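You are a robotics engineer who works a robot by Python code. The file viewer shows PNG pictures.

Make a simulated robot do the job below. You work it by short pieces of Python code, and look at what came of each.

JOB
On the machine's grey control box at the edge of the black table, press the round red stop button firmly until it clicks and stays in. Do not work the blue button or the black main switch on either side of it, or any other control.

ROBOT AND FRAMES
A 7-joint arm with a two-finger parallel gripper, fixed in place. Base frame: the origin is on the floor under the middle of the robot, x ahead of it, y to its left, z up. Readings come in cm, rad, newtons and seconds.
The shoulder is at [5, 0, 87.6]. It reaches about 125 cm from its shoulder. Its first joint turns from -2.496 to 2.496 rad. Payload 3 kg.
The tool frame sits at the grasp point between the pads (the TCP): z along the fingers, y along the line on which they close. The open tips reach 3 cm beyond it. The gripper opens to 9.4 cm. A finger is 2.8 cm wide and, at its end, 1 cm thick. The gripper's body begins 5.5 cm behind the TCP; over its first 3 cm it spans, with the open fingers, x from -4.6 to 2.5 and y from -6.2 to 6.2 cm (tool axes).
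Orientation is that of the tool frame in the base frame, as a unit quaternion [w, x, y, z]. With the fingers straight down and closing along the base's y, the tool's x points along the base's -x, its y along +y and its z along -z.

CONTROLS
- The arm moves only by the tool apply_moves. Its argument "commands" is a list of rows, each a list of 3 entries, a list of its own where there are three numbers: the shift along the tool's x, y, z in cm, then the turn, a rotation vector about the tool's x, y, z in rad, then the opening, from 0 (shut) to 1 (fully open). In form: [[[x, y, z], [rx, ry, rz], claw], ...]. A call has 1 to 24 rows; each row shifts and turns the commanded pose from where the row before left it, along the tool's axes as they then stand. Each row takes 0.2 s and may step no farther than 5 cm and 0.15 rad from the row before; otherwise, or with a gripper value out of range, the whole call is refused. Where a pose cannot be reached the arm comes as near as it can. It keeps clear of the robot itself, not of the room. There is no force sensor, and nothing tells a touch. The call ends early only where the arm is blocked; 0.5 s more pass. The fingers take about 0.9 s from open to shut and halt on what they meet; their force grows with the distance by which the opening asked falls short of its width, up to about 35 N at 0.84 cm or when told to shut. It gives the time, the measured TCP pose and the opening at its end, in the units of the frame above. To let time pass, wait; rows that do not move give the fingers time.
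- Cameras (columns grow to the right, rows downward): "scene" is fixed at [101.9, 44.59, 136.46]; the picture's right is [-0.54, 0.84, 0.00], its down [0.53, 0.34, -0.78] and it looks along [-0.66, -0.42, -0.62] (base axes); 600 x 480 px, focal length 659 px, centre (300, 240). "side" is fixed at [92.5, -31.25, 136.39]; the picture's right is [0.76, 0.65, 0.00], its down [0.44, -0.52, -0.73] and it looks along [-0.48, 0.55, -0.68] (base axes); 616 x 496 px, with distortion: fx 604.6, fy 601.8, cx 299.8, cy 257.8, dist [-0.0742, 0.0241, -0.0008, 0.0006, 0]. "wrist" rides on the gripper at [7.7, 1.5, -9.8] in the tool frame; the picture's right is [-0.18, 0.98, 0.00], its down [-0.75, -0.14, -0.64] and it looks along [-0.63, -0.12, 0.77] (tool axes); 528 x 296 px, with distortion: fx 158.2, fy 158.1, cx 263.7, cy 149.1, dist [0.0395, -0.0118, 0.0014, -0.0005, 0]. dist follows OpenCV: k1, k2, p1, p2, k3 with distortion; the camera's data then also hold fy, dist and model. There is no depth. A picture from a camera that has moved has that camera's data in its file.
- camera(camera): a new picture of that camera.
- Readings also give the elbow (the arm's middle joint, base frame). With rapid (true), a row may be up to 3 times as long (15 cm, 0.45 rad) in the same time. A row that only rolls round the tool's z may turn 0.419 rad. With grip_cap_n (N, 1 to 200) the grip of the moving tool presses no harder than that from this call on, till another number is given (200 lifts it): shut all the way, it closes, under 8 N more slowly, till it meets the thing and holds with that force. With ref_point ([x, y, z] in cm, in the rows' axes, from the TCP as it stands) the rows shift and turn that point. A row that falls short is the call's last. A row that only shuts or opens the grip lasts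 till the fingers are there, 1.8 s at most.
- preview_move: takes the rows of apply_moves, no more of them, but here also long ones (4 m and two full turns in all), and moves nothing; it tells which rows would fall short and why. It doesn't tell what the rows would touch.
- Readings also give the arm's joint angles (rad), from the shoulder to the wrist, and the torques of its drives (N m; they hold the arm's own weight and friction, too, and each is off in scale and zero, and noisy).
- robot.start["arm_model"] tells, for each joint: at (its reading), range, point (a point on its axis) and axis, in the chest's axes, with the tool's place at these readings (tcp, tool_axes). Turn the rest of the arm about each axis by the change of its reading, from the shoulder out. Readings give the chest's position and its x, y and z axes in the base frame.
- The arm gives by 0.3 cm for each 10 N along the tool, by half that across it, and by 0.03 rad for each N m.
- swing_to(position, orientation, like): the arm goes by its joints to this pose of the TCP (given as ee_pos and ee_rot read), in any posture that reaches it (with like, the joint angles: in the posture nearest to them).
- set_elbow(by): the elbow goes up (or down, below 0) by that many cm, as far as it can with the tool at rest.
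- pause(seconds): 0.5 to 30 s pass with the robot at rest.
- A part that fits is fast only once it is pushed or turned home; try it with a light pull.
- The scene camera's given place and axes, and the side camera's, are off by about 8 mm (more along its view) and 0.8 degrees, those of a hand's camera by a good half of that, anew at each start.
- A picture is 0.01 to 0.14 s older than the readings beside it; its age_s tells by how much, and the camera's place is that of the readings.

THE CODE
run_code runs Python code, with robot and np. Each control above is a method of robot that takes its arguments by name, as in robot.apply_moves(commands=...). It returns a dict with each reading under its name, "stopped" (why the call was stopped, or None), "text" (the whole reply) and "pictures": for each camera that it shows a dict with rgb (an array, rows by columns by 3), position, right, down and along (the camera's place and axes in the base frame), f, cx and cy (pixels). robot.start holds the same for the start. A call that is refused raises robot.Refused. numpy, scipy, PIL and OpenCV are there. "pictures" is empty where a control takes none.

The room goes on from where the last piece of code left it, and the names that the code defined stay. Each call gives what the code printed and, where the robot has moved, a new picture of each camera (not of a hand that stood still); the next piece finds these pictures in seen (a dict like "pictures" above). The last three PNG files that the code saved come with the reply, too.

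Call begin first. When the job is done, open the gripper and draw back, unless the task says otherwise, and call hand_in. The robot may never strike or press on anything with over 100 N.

Request:
begin()

```text
The code runs in /workdir/runs/start0.
time_s: 0.0
ee_pos: [59.48, 35.88, 101.24]
ee_rot: [0.0, -0.001, 1.0, 0.0]
finger_gap: 9.4
joint angles: [-0.522, 0.204, -0.052, 0.323, 0.091, 0.412, 0.552]
joint torques: [2.0, -29.17, 1.09, -5.73, 0.1, -0.04, -0.08]
elbow: [39.58, 23.5, 138.94]
chest position: [-0.02, -0.01, 96.1]
chest axes: [[1.0, 0.0004, -0.0001], [-0.0004, 1.0, -0.0001], [0.0001, 0.0001, 1.0]]
at 0 s; pictures: scene, wrist, side
```

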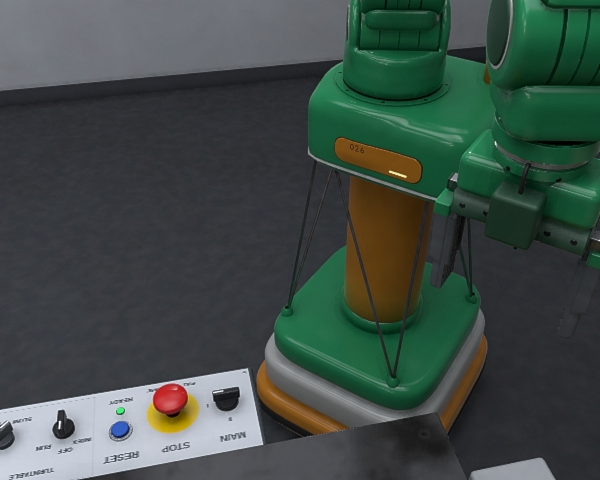

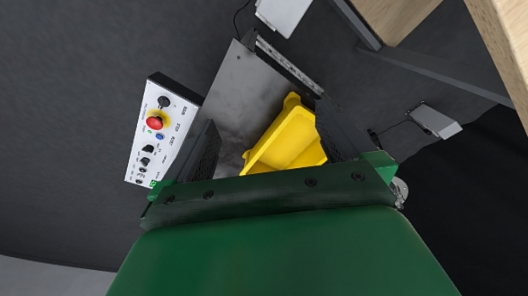

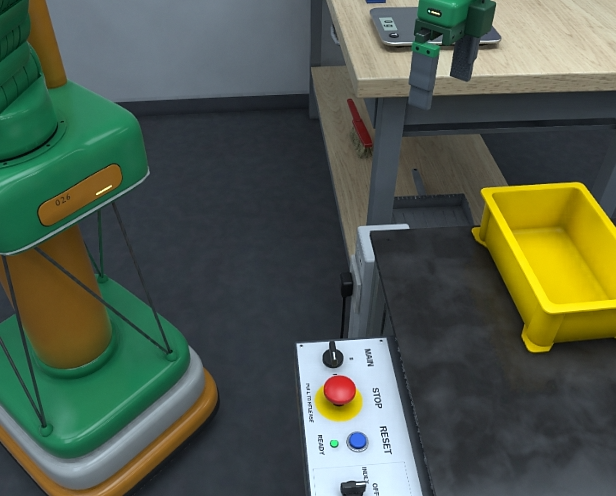

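```python
import numpy as np, cv2
from PIL import Image
S=robot.start
print(S.keys())
for k,p in S['pictures'].items():
    print(k,{a:b for a,b in p.items() if a!='rgb'})
print(S['arm_model'])
def crop(p,box,s,name):
    im=Image.fromarray(p['rgb']).crop(box); im=im.resize((im.width*s,im.height*s),Image.BICUBIC); im.save(name)
crop(S['pictures']['scene'],(60,350,280,480),5,'a.png')
crop(S['pictures']['side'],(270,320,440,496),5,'b.png')
crop(S['pictures']['wrist'],(110,60,220,200),7,'c.png')
```

```text
dict_keys(['stopped', 'text', 'time_s', 'ee_pos', 'ee_rot', 'finger_gap', 'joint angles', 'joint torques', 'elbow', 'chest position', 'chest axes', 'pictures', 'arm_model'])
scene {'position': array([101.9 ,  44.59, 136.46]), 'right': array([-0.537 ,  0.8436,  0.    ]), 'down': array([ 0.5262,  0.335 , -0.7816]), 'along': array([-0.6593, -0.4197, -0.6238]), 'f': 659.4, 'cx': 300.0, 'cy': 240.0, 'age_s': 0.085}
wrist {'position': array([ 51.67,  37.49, 111.06]), 'right': array([ 1.854e-01,  9.827e-01, -2.000e-04]), 'down': array([ 0.7541, -0.1421,  0.6413]), 'along': array([ 0.6301, -0.1191, -0.7674]), 'f': 158.2, 'cx': 263.7, 'cy': 149.1, 'fy': 158.1, 'dist': array([ 0.0395, -0.0118,  0.0014, -0.0005,  0.    ]), 'model': 'radial', 'age_s': 0.103}
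side {'position': array([ 92.5 , -31.25, 136.39]), 'right': array([0.7591, 0.651 , 0.    ]), 'down': array([ 0.4443, -0.5181, -0.7308]), 'along': array([-0.4757,  0.5548, -0.6826]), 'f': 604.6, 'cx': 299.8, 'cy': 257.8, 'fy': 601.8, 'dist': array([-0.0742,  0.0241, -0.0008,  0.0006,  0.    ]), 'model': 'radial', 'age_s': 0.092}
{'at': [-0.52168, 0.2049, -0.05219, 0.32254, 0.08988, 0.41172, 0.5517], 'range': [[-2.46091, 2.46091], [-0.41888, 0.64577], [-0.62832, 0.62832], [-0.29671, 0.64577], [-2.86234, 2.86234], [-0.68068, 0.68068], [-3.00197, 3.00197]], 'point': [[4.99, -0.01, -8.48], [9.26, 2.45, 15.54], [17.22, 7.52, 28.9], [39.4, 23.51, 42.72], [45.98, 27.57, 40.02], [59.43, 35.86, 24.69], [59.43, 35.86, 18.69]], 'axis': [[0.0001, 0.0001, -1.0], [-1.4951, 2.6009, 0.0001], [1.4166, 0.8143, -1.1533], [-2.1907, 3.3295, -0.3398], [0.8039, 0.4953, -0.3293], [-1.5738, 2.554, -0.0004], [0.0003, 0.0001, -1.0]], 'slides': [False, False, False, False, False, False, False], 'tcp': [59.44, 35.86, 5.19], 'tool_axes': [[-1.0, -0.0005, -0.0003], [-0.0005, 1.0, 0.0001], [0.0003, 0.0001, -1.0]]}
at 0 s; pictures: a.png, b.png, c.png
```

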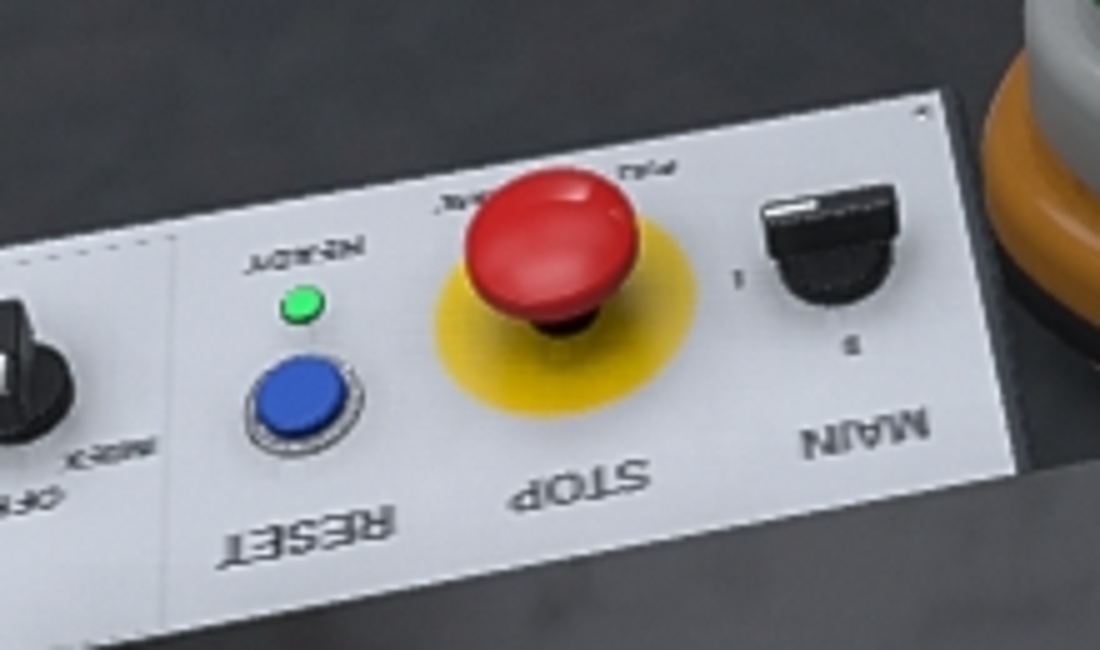

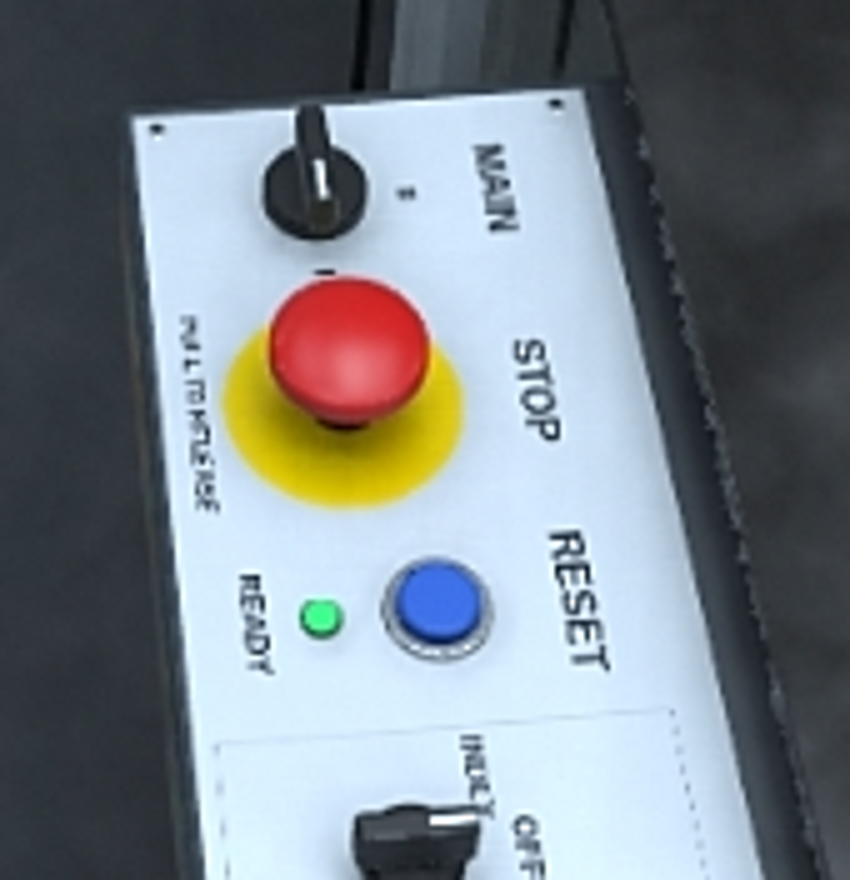

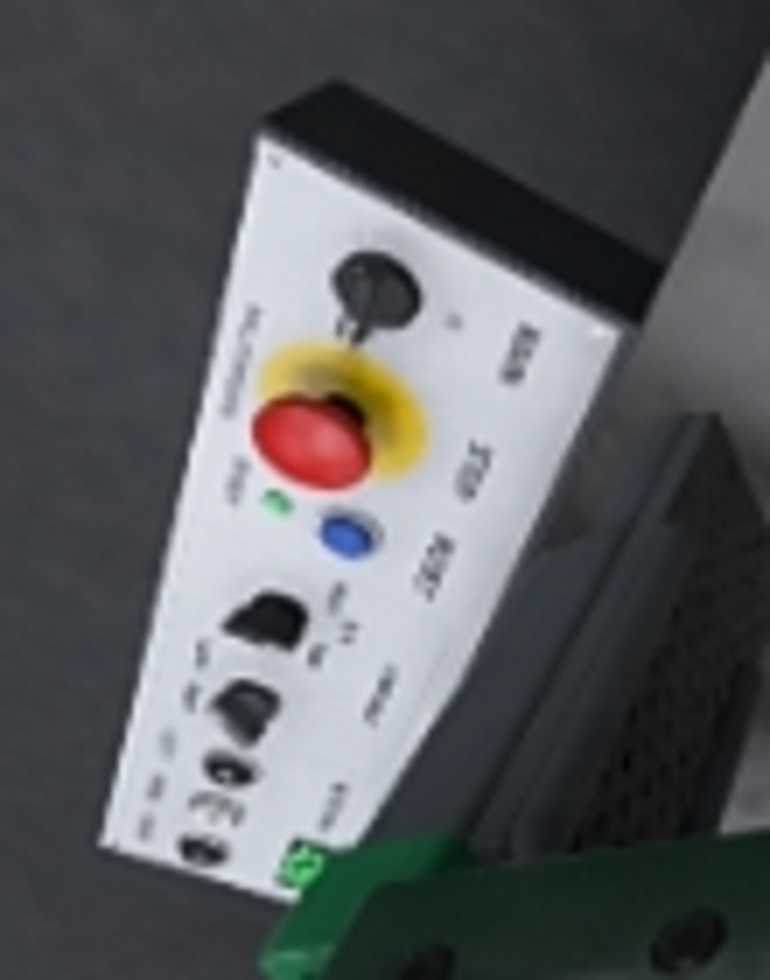

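```python
def ray(p,uv):
    K=np.array([[p['f'],0,p['cx']],[0,p.get('fy',p['f']),p['cy']],[0,0,1]])
    d=p.get('dist',np.zeros(5))
    x,y=cv2.undistortPoints(np.array([[uv]],float),K,np.array(d,float))[0,0]
    v=x*p['right']+y*p['down']+p['along']
    return np.array(p['position'],float),v/np.linalg.norm(v)
def proj(p,X):
    K=np.array([[p['f'],0,p['cx']],[0,p.get('fy',p['f']),p['cy']],[0,0,1]])
    R=np.array([p['right'],p['down'],p['along']]); Xc=(np.atleast_2d(X)-p['position'])@R.T
    return cv2.projectPoints(Xc.astype(float),np.zeros(3),np.zeros(3),K,np.array(p.get('dist',np.zeros(5)),float))[0][:,0]
def tri(obs):
    A=np.zeros((3,3));b=np.zeros(3);rs=[]
    for p,uv in obs:
        o,v=ray(p,uv);M=np.eye(3)-np.outer(v,v);A+=M;b+=M@o;rs.append((o,M))
    X=np.linalg.solve(A,b)
    return X.round(2),[round(float(np.linalg.norm(M@(X-o))),2) for o,M in rs]
P=S['pictures']
sc=lambda x,y:(P['scene'],(60+x/5-.5,350+y/5-.5))
sd=lambda x,y:(P['side'],(270+x/5-.5,320+y/5-.5))
wr=lambda x,y:(P['wrist'],(110+x/7-.5,60+y/7-.5))
F={'red':[sc(552,241),sd(350,347),wr(311,442)],
'yellow':[sc(565,310),sd(344,407),wr(342,408)],
'blue':[sc(301,394),sd(439,599),wr(345,537)],
'green':[sc(302,302),sd(321,617),wr(277,502)],
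'cornerL':[sc(940,92),sd(132,116),wr(261,132)],
'screw':[sc(922,111),sd(157,129),wr(275,160)],
'main0':[sc(851,346),sd(406,193),wr(455,322)]}
for k,o in F.items(): print(k,tri(o),tri(o[:2]))
print(tri([sd(584,90),wr(622,325)]))
```

```text
red (array([68.13,  4.83, 73.34]), [0.48, 0.23, 0.36]) (array([68.16,  5.01, 73.13]), [0.31, 0.31])
yellow (array([68.11,  4.78, 70.72]), [0.53, 0.23, 0.44]) (array([68.15,  4.99, 70.46]), [0.31, 0.31])
blue (array([73.51,  1.6 , 71.35]), [0.54, 0.29, 0.38]) (array([73.57,  1.78, 71.16]), [0.37, 0.37])
green (array([71.51, -0.43, 71.03]), [0.47, 0.25, 0.33]) (array([71.57, -0.28, 70.86]), [0.33, 0.33])
cornerL (array([57.96,  8.48, 70.88]), [0.46, 0.26, 0.31]) (array([57.8 ,  8.65, 70.5 ]), [0.29, 0.29])
screw (array([58.83,  8.51, 71.03]), [0.48, 0.23, 0.35]) (array([58.65,  8.7 , 70.61]), [0.27, 0.27])
main0 (array([65.35, 11.23, 70.88]), [0.56, 0.29, 0.4]) (array([65.23, 11.47, 70.47]), [0.34, 0.34])
(array([66.63, 17.11, 71.19]), [0.16, 0.16])
at 0 s; pictures: none, as the robot has not moved
```

```python
from scipy.spatial.transform import Rotation as Rot
def RM(q): return Rot.from_quat([q[1],q[2],q[3],q[0]]).as_matrix()
R0=RM(S['ee_rot']); print(R0.round(3))
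p0=np.array(S['ee_pos'])
def row(d,g=0,R=R0): return [list(map(float,R.T@np.array(d,float))),[0,0,0],g]
r=robot.preview_move(commands=[row([8.6,-31,0]),row([0,0,-12]),row([0,0,-14])]); print(r['text'])
```

```text
[[-1.    -0.002  0.   ]
 [-0.002  1.     0.   ]
 [-0.     0.    -1.   ]]
every row is in reach
at 0 s; pictures: scene, wrist, side
```

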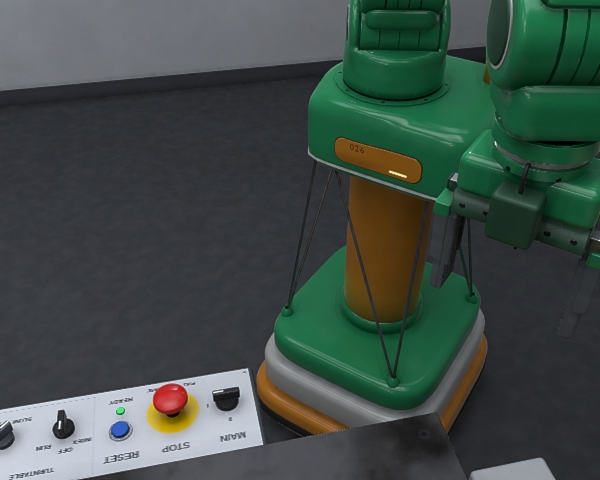

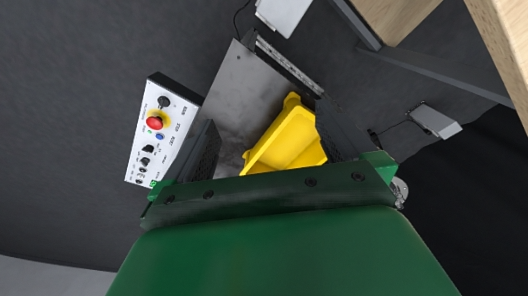

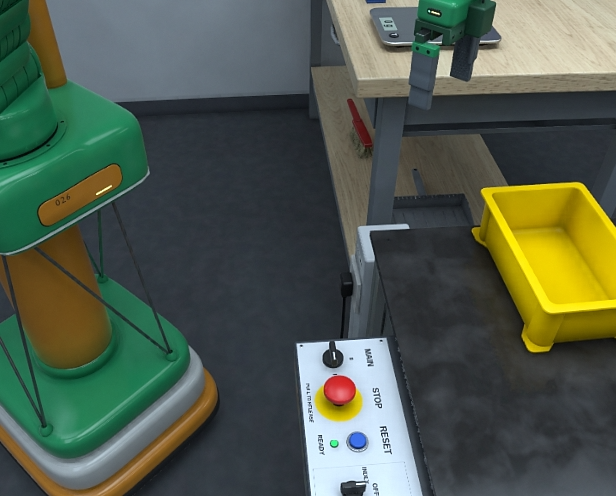

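```python
cmd=p0.copy()
def go(t,g=0,step=3.0,show=True):
    global cmd,last
    t=np.array(t,float);d=t-cmd;n=max(1,int(np.ceil(np.linalg.norm(d)/step)))
    r=robot.apply_moves(commands=[row(d/n,g) for _ in range(n)])
    cmd=t;last=r
    if show: print(r['text'])
    return r
r=robot.apply_moves(commands=[row([0,0,0],0)])
go([68.1,4.8,101.24]);go([68.1,4.8,88])
```

```text
time_s: 3.9
ee_pos: [68.27, 4.78, 101.11]
ee_rot: [0.001, -0.001, 1.0, 0.001]
finger_gap: 0.0
joint angles: [-0.176, 0.19, 0.093, 0.342, -0.164, 0.4, 0.134]
joint torques: [1.9, -30.26, -1.35, -6.68, 0.02, -0.04, -0.09]
elbow: [45.19, 1.77, 139.36]
joints allow a turn about the tool's z of: [3.142, -3.316]
chest position: [-0.02, -0.02, 96.1]
chest axes: [[1.0, 0.0004, -0.0001], [-0.0004, 1.0, 0.0], [0.0001, 0.0, 1.0]]
time_s: 5.3
ee_pos: [68.41, 4.64, 88.01]
ee_rot: [0.001, -0.001, 1.0, 0.0]
finger_gap: 0.0
joint angles: [-0.154, 0.237, 0.086, 0.386, -0.168, 0.295, 0.147]
joint torques: [3.04, -28.98, -0.19, -5.05, 0.01, 0.43, -0.17]
elbow: [49.79, 1.66, 131.62]
joints allow a turn about the tool's z of: [3.142, -3.316]
chest position: [-0.02, -0.02, 96.1]
chest axes: [[1.0, 0.0004, -0.0001], [-0.0004, 1.0, 0.0], [0.0001, 0.0, 1.0]]
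at 5 s; pictures: scene, wrist, side
```

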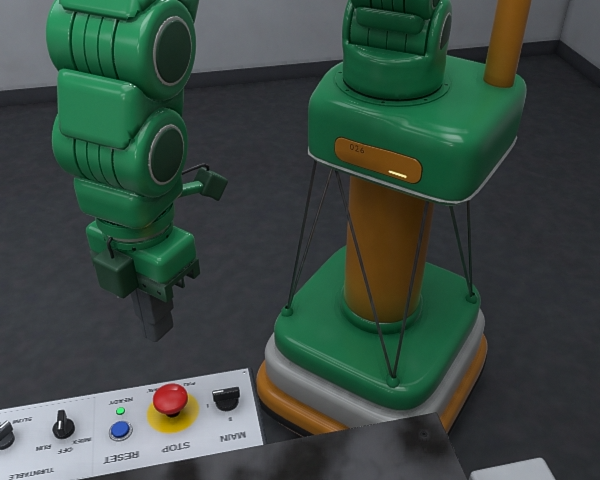

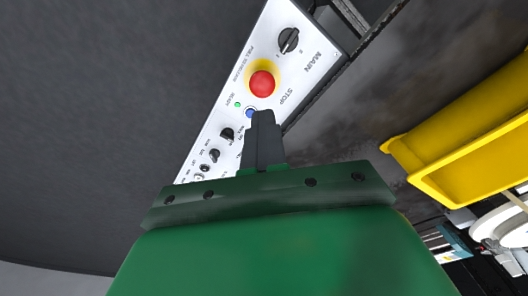

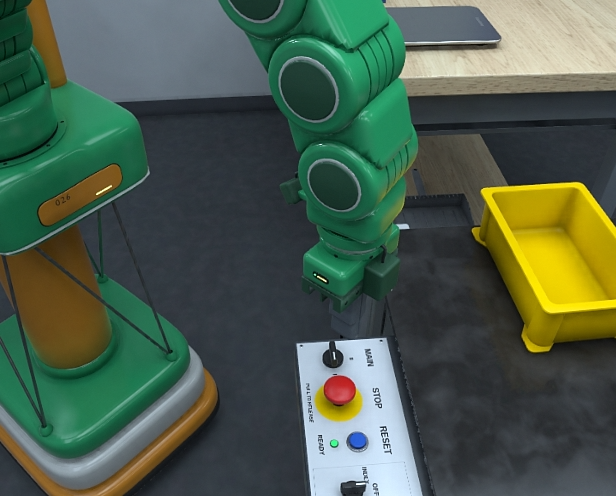

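```python
P1=dict(seen); L1=last
def redc(p,box=None):
    a=p['rgb'].astype(int); m=((a[...,0]>110)&(a[...,0]>1.7*a[...,1])&(a[...,0]>1.5*a[...,2])&(a[...,2]>0.6*a[...,1])).astype(np.uint8)
    if box is not None:
        mm=np.zeros_like(m);mm[box[1]:box[3],box[0]:box[2]]=1;m*=mm
    n,l,st,c=cv2.connectedComponentsWithStats(m);i=1+np.argmax(st[1:,4])
    pts=cv2.convexHull(np.argwhere(l==i)[:,::-1].astype(np.int32)); mk=np.zeros_like(m);cv2.fillConvexPoly(mk,pts,1)
    return np.argwhere(mk)[:,::-1].mean(0),st[i]
cs=redc(P1['scene'],(130,360,210,440));cd=redc(P1['side'],(310,360,370,430));cw=redc(P1['wrist'],(200,40,330,130));cw0=redc(P['wrist'],(130,100,180,140))
print(cs,cd,cw,cw0)
print(tri([(P1['scene'],cs[0]),(P1['side'],cd[0]),(P1['wrist'],cw[0])]),tri([(P['wrist'],cw0[0]),(P1['wrist'],cw[0])]))
def overlay(p,L,box,s,name):
    im=np.array(Image.fromarray(p['rgb']).crop(box).resize(((box[2]-box[0])*s,(box[3]-box[1])*s),Image.BICUBIC))
    im=(255*(im/255.)**0.7).astype(np.uint8)
    R=RM(L['ee_rot']);t=np.array(L['ee_pos'])
    c=np.array([[1.4,1,3],[1.4,-1,3],[-1.4,-1,3],[-1.4,1,3],[0,0,3]])@R.T+t
    for u in proj(p,c):
        cv2.circle(im,(int((u[0]-box[0]+.5)*s),int((u[1]-box[1]+.5)*s)),3,(0,255,255),-1)
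    Image.fromarray(im).save(name)
overlay(P1['scene'],L1,(100,280,250,450),6,'a.png')
overlay(P1['side'],L1,(290,280,410,460),6,'b.png')
overlay(P1['wrist'],L1,(200,10,340,180),6,'c.png')
```

```text
(array([169.3902439 , 397.67137356]), array([153, 384,  34,  29, 756], dtype=int32)) (array([339.41584158, 389.16831683]), array([325, 376,  31,  28, 687], dtype=int32)) (array([261.48237477,  84.1187384 ]), array([249,  72,  25,  26, 515], dtype=int32)) (array([153.7       , 123.14666667]), array([146, 117,  16,  13, 145], dtype=int32))
(array([68.24,  4.76, 73.23]), [0.36, 0.36, 0.32]) (array([68.12,  4.47, 73.59]), [0.05, 0.05])
at 5 s; pictures: a.png, b.png, c.png
```

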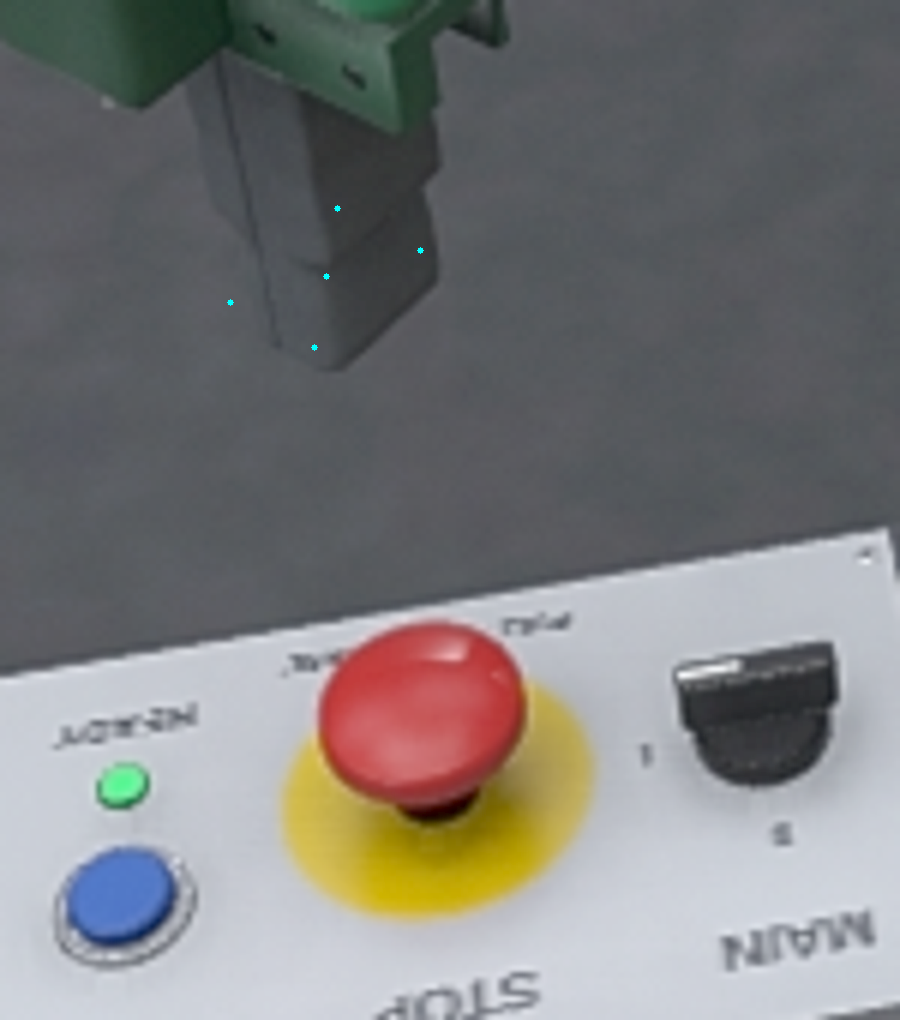

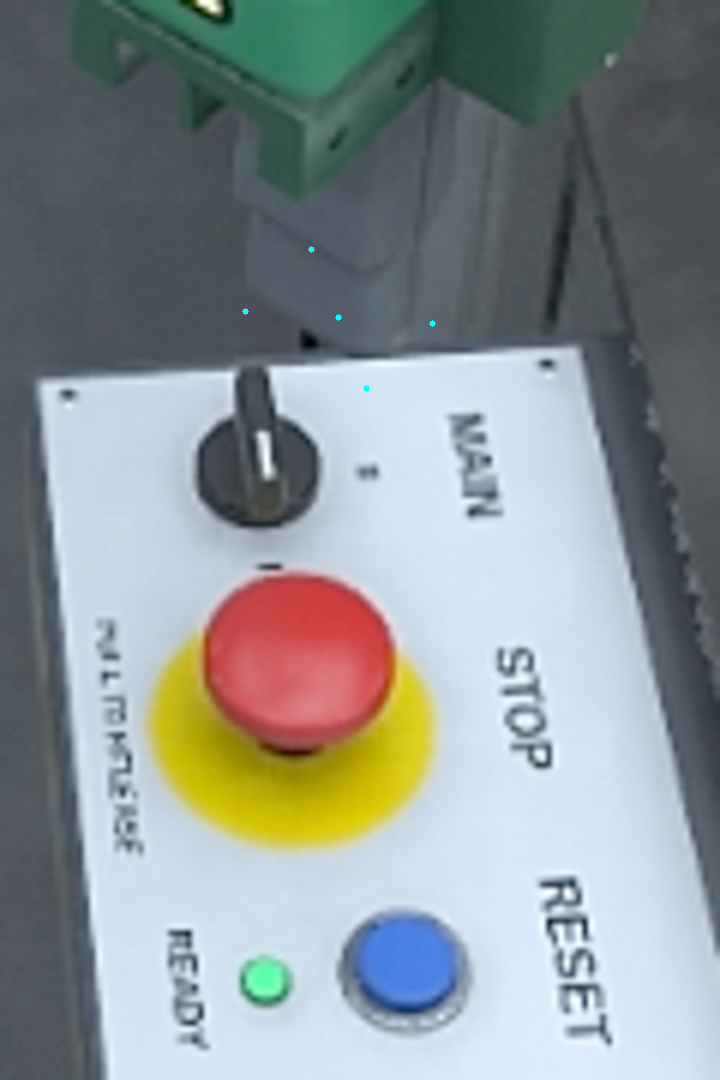

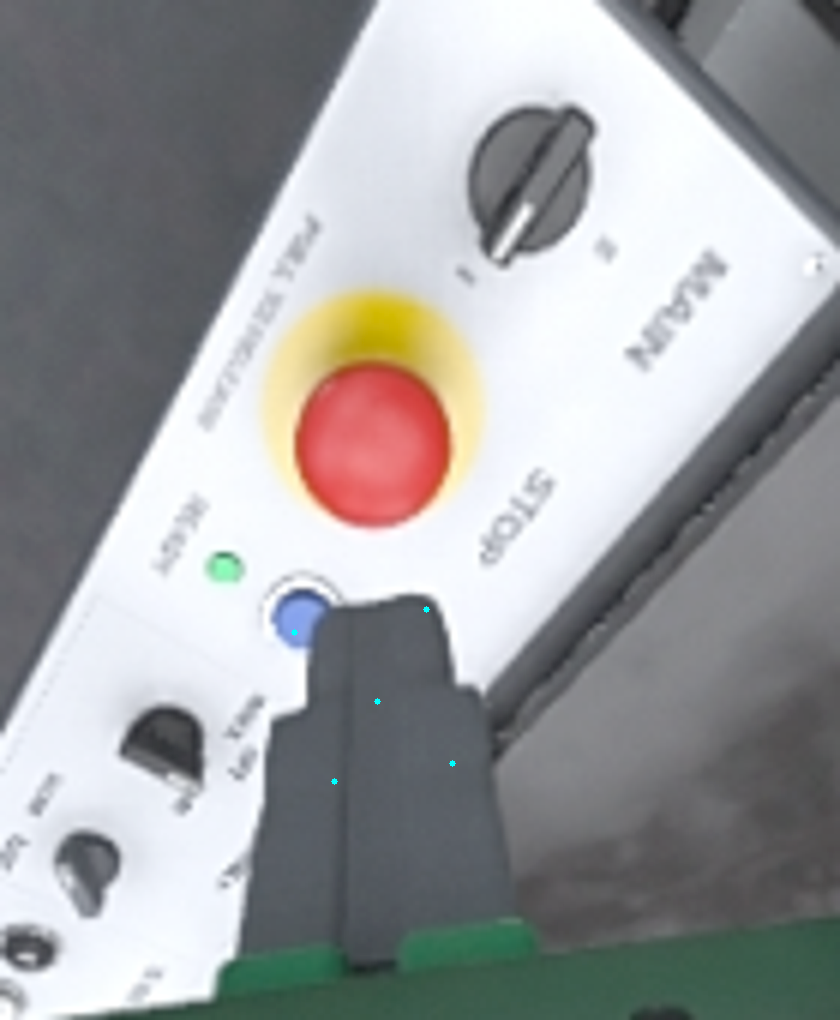

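```python
print(tri([(P1['scene'],cs[0]-np.array([3.3,4])),(P1['side'],cd[0]-np.array([1.3,-5]))]))
print(tri([(P1['scene'],cs[0]-np.array([3.3,4])),(P1['side'],cd[0]-np.array([1.3,-5])),(P1['wrist'],cw[0]-np.array([1.3,-2]))]))
go([67.9,4.6,80],step=2)
P2={k:robot.camera(camera=k)['pictures'][k] for k in ['scene','side','wrist']};L2=last
overlay(P2['scene'],L2,(100,300,250,450),6,'a.png')
overlay(P2['side'],L2,(290,310,410,460),6,'b.png')
overlay(P2['wrist'],L2,(200,20,340,170),6,'c.png')
```

```text
(array([68.28,  4.33, 73.21]), [0.06, 0.06])
(array([68.38,  4.28, 73.35]), [0.12, 0.11, 0.13])
time_s: 6.8
ee_pos: [67.96, 4.57, 80.15]
ee_rot: [0.001, -0.001, 1.0, 0.0]
finger_gap: 0.0
joint angles: [-0.143, 0.272, 0.08, 0.401, -0.168, 0.237, 0.15]
joint torques: [2.86, -30.39, -0.39, -4.67, 0.07, 0.18, -0.1]
elbow: [52.52, 2.18, 126.24]
joints allow a turn about the tool's z of: [3.142, -3.316]
chest position: [-0.02, -0.02, 96.1]
chest axes: [[1.0, 0.0004, -0.0001], [-0.0004, 1.0, 0.0], [0.0001, 0.0, 1.0]]
at 7 s; pictures: scene, wrist, side, a.png, b.png, c.png
```

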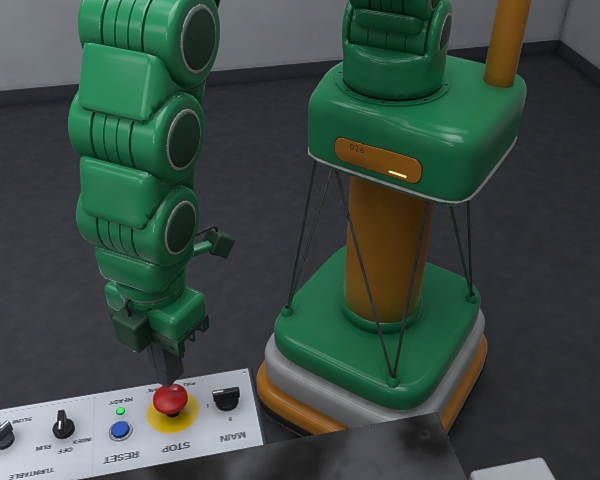

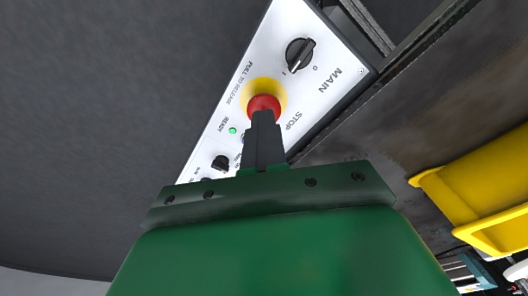

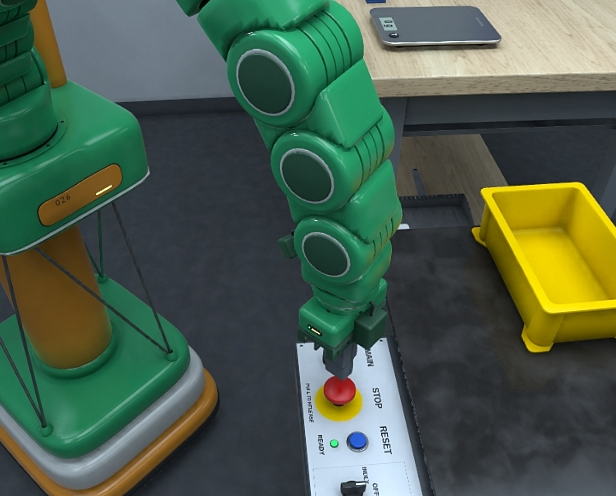

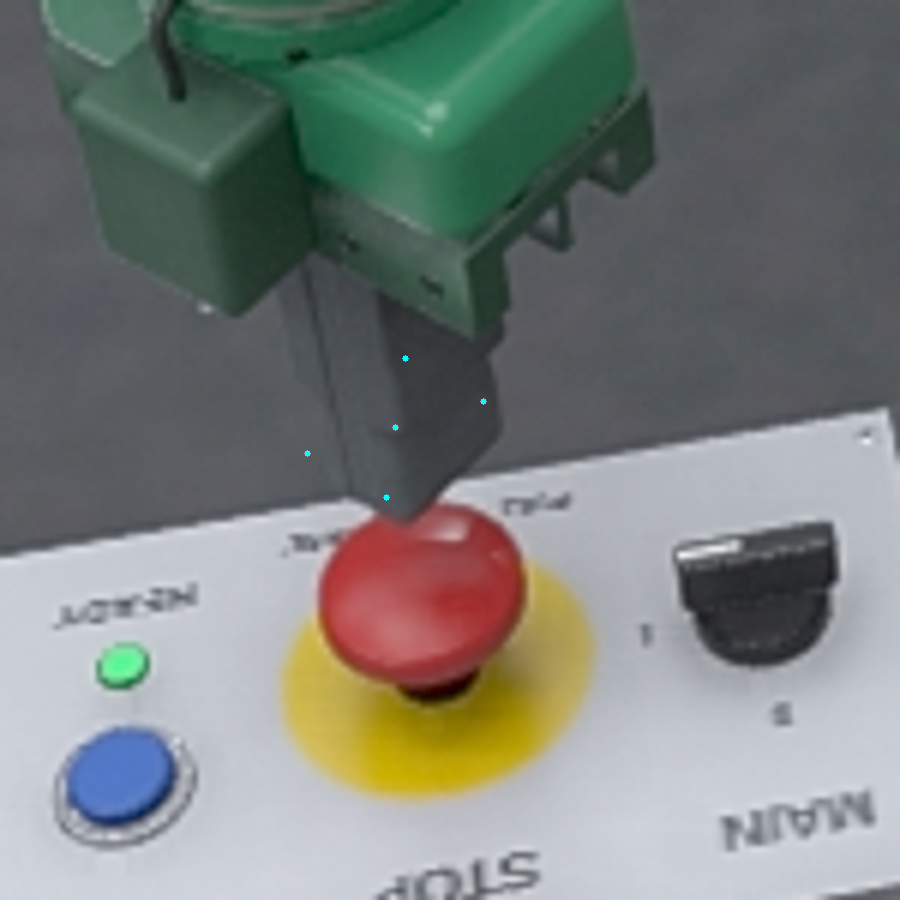

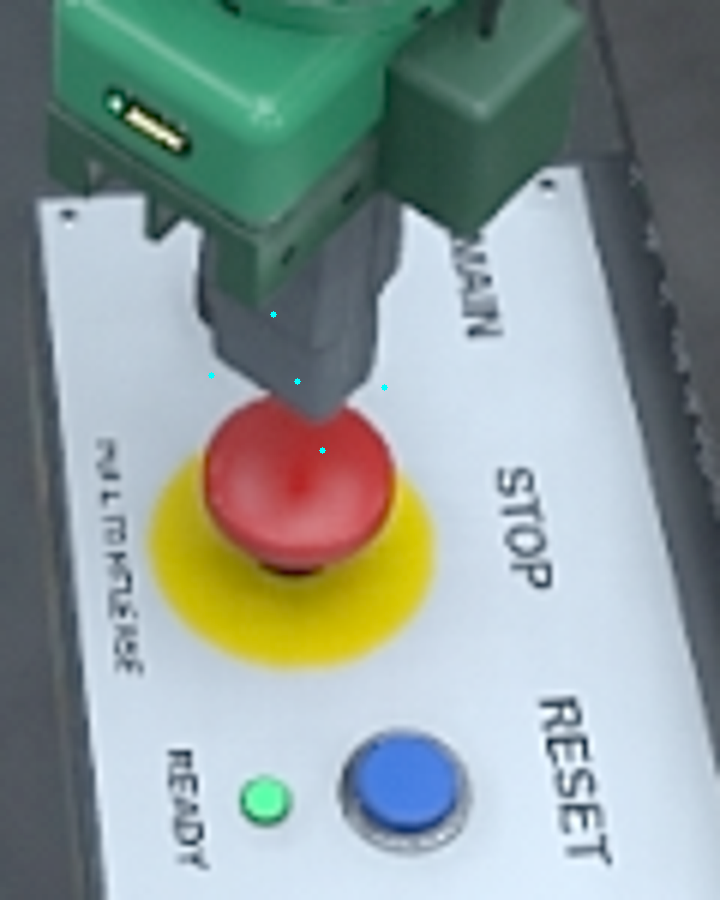

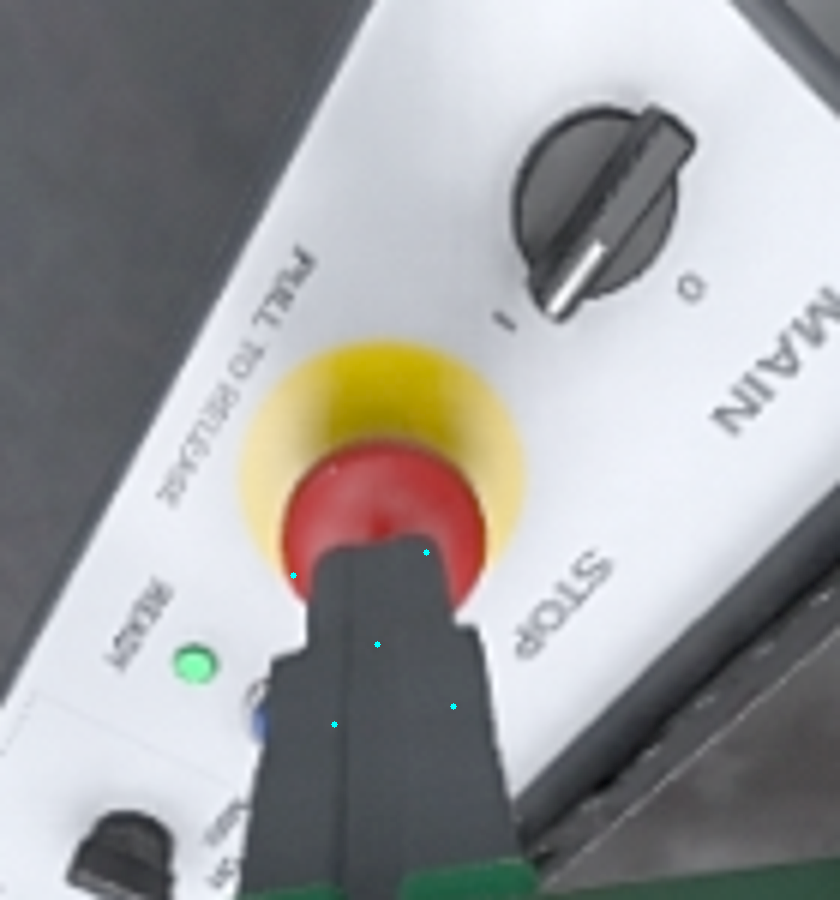

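```python
go([68.15,4.45,78.2],step=1,show=False);print(last['ee_pos'],last['joint torques'])
for z in [77.7,77.3,77.0,76.7,76.4,76.1]:
    r=go([68.15,4.45,z],show=False);print(z,r['ee_pos'],round(r['ee_pos'][2]-z,2),r['joint torques'],r['stopped'])
    if r['stopped']:break
def look():
    Q={k:robot.camera(camera=k)['pictures'][k] for k in ['scene','side','wrist']}
    overlay(Q['scene'],last,(100,330,250,460),6,'a.png')
    overlay(Q['side'],last,(290,330,410,460),6,'b.png')
    overlay(Q['wrist'],last,(200,40,340,170),6,'c.png')
    return Q
P3=look()
```

```text
[68.13, 4.55, 77.94] [2.65, -30.04, -0.25, -3.86, 0.05, 0.18, -0.06]
77.7 [68.16, 4.61, 77.76] 0.06 [2.29, -30.88, -0.41, -3.58, 0.09, 0.16, -0.08] None
77.3 [68.18, 4.48, 77.49] 0.19 [1.73, -17.22, -0.17, 1.83, 0.15, 0.18, -0.11] None
77.0 [68.13, 4.46, 77.25] 0.25 [3.3, -26.43, 0.07, -1.55, -0.19, 1.48, -0.01] None
76.7 [68.12, 4.4, 76.95] 0.25 [2.71, -19.29, 0.02, 0.91, 0.04, 0.63, -0.09] None
76.4 [68.12, 4.4, 76.95] 0.55 [1.25, 10.11, 0.23, 15.82, 0.39, 1.97, 0.06] None
76.1 [68.12, 4.4, 76.95] 0.85 [1.26, 30.23, 0.67, 21.35, 0.36, 1.65, -0.07] None
at 11 s; pictures: scene, wrist, side, a.png, b.png, c.png
```

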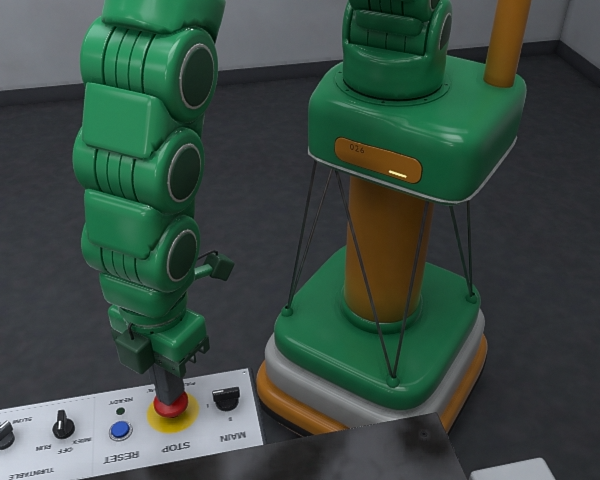

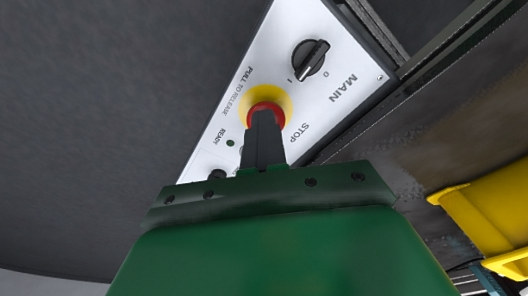

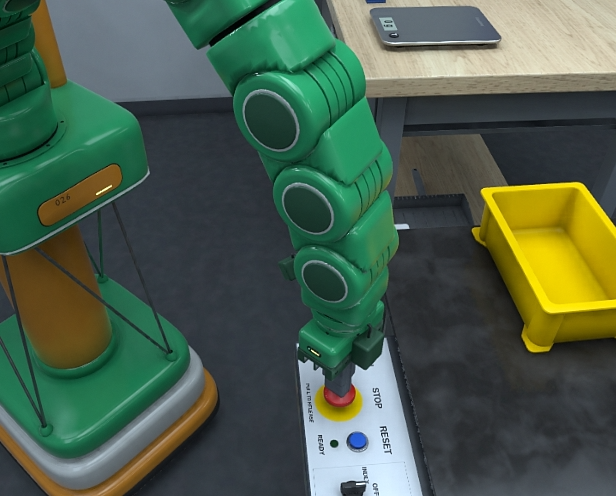

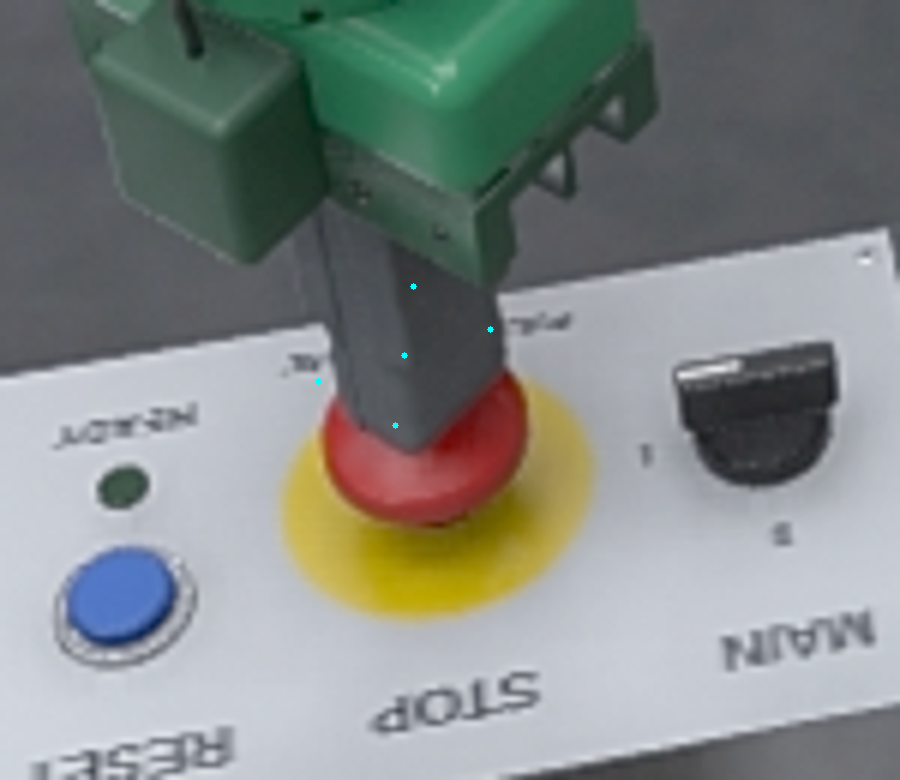

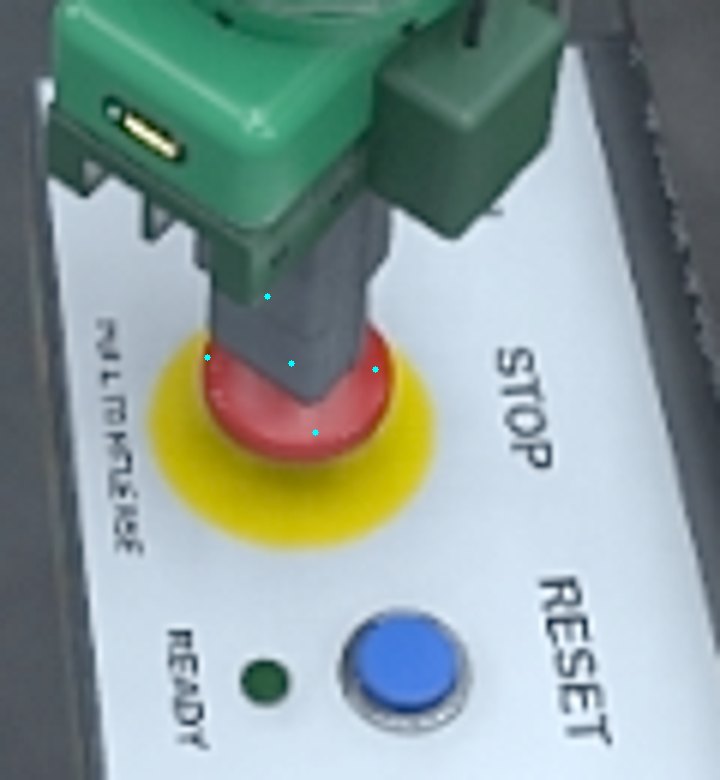

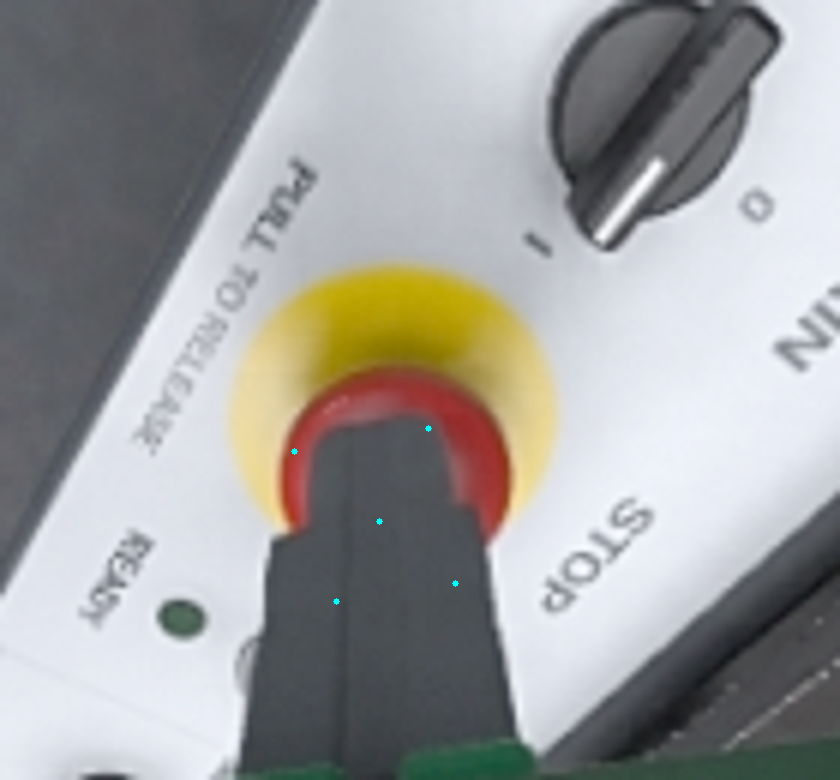

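```python
go([68.15,4.45,79],step=1,show=False);go([68.1,4.8,88],step=3)
robot.pause(seconds=3)
P4={k:robot.camera(camera=k)['pictures'][k] for k in ['scene','side','wrist']}
cs4=redc(P4['scene'],(130,360,210,440));cd4=redc(P4['side'],(310,360,370,430))
print(cs,cs4,cd,cd4,sep='\n')
print(tri([(P1['scene'],cs[0]),(P1['side'],cd[0])]),tri([(P4['scene'],cs4[0]),(P4['side'],cd4[0])]))
def pair(k,box,s,name):
    Image.fromarray(np.hstack([np.array(Image.fromarray(Q[k]['rgb']).crop(box).resize(((box[2]-box[0])*s,(box[3]-box[1])*s),Image.BICUBIC)) for Q in (P1,P4)])).save(name)
pair('scene',(95,360,255,460),4,'a.png');pair('side',(290,335,410,496),5,'b.png')
```

```text
time_s: 13.0
ee_pos: [67.87, 4.64, 88.19]
ee_rot: [0.001, -0.001, 1.0, 0.0]
finger_gap: 0.0
joint angles: [-0.143, 0.234, 0.077, 0.393, -0.155, 0.29, 0.141]
joint torques: [2.01, -31.67, -0.83, -4.13, 0.23, -0.11, -0.07]
elbow: [49.69, 1.98, 132.21]
joints allow a turn about the tool's z of: [3.142, -3.316]
chest position: [-0.02, -0.02, 96.1]
chest axes: [[1.0, 0.0004, -0.0001], [-0.0004, 1.0, 0.0], [0.0001, 0.0, 1.0]]
(array([169.3902439 , 397.67137356]), array([153, 384,  34,  29, 756], dtype=int32))
(array([170.19084967, 400.8379085 ]), array([154, 387,  33,  29, 743], dtype=int32))
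(array([339.41584158, 389.16831683]), array([325, 376,  31,  28, 687], dtype=int32))
(array([339.020558  , 391.64170338]), array([325, 378,  29,  28, 663], dtype=int32))
(array([68.19,  4.97, 73.14]), [0.31, 0.31]) (array([68.16,  4.98, 72.54]), [0.33, 0.33])
at 16 s; pictures: scene, wrist, side, a.png, b.png
```

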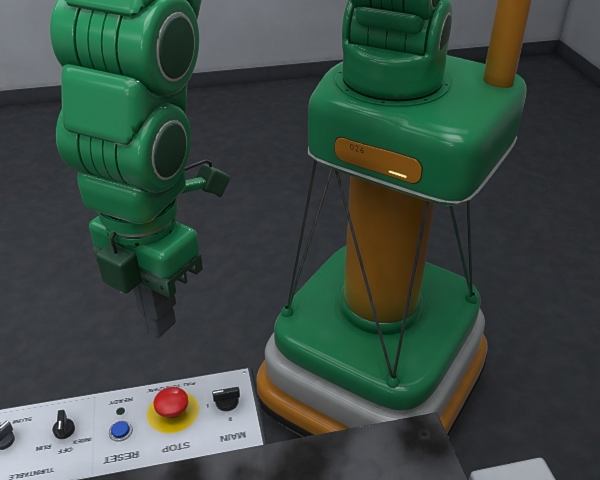

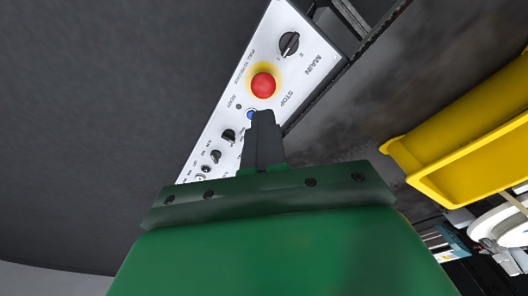

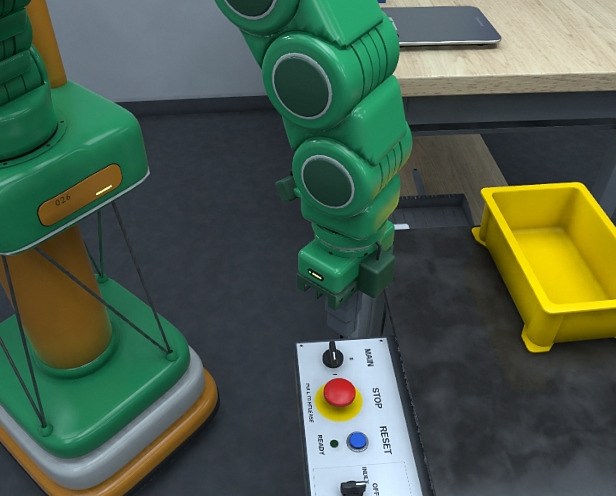

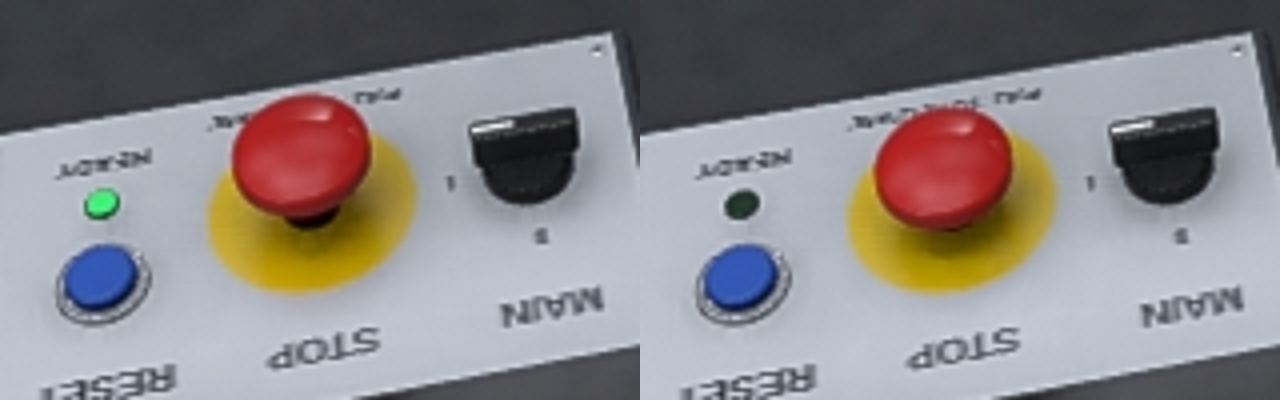

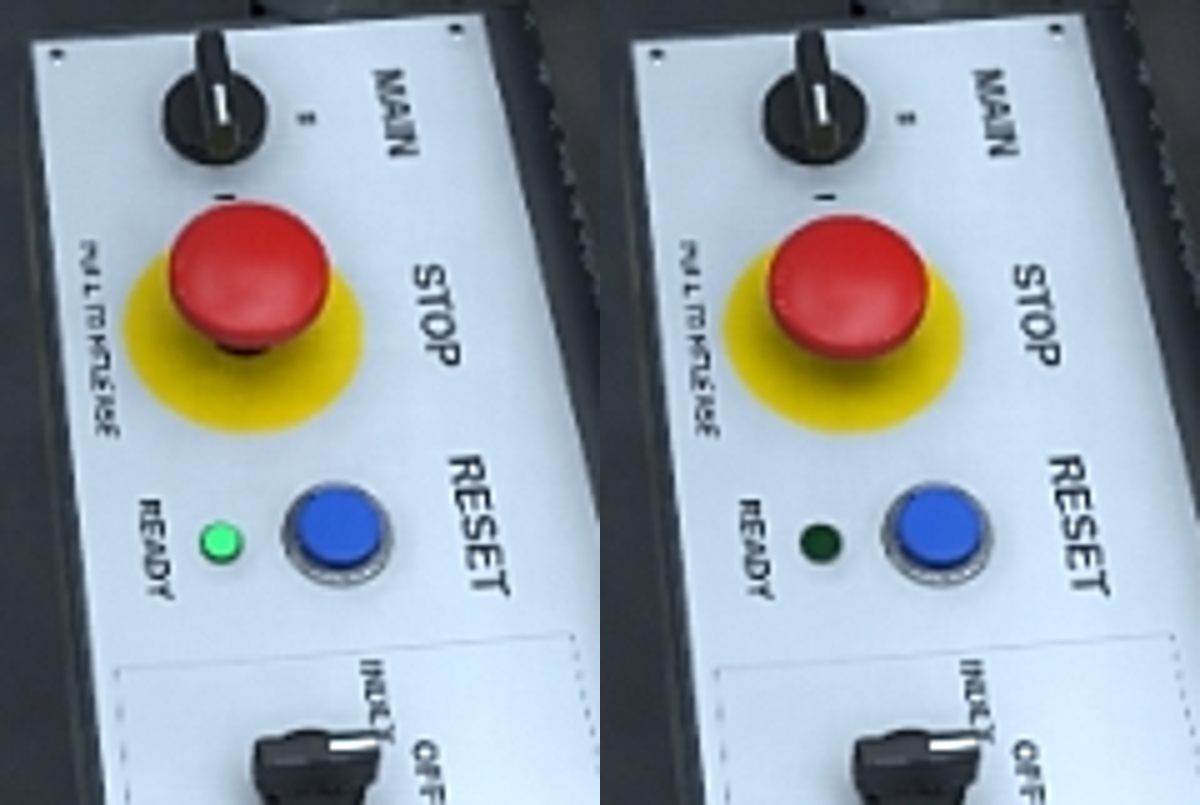

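```python
go([68.1,4.8,101.2],show=False);go([62,24,101.2],show=False)
r=robot.apply_moves(commands=[row([0,0,0],1)]);r=robot.pause(seconds=2);print(r['text'])
Q={k:robot.camera(camera=k)['pictures'][k] for k in ['scene','side']}
print(tri([(Q['scene'],redc(Q['scene'],(130,360,210,440))[0]),(Q['side'],redc(Q['side'],(310,360,370,430))[0])]))
```

```text
time_s: 22.5
ee_pos: [61.88, 23.96, 101.13]
ee_rot: [0.0, -0.001, 1.0, 0.0]
finger_gap: 9.37
joint angles: [-0.389, 0.176, -0.009, 0.363, 0.016, 0.386, 0.389]
joint torques: [2.21, -28.14, 0.91, -5.28, 0.06, -0.04, -0.05]
elbow: [40.9, 15.52, 139.83]
chest position: [-0.02, -0.01, 96.1]
chest axes: [[1.0, 0.0004, -0.0001], [-0.0004, 1.0, -0.0001], [0.0001, 0.0001, 1.0]]
(array([68.17,  4.98, 72.52]), [0.31, 0.31])
at 23 s; pictures: scene, wrist, side
```

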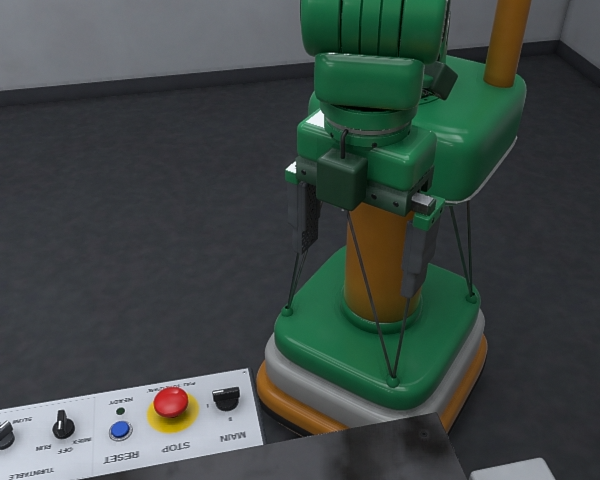

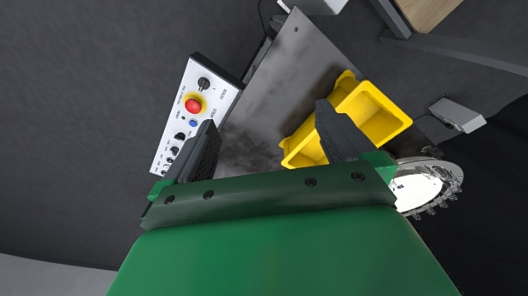

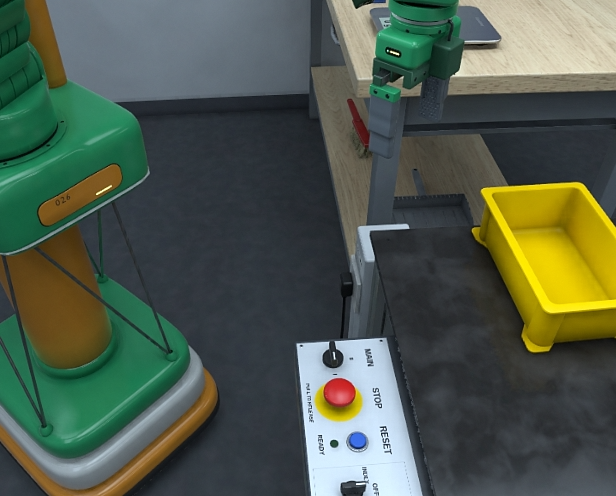

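Request:
hand_in()

```text
Handed in.
```

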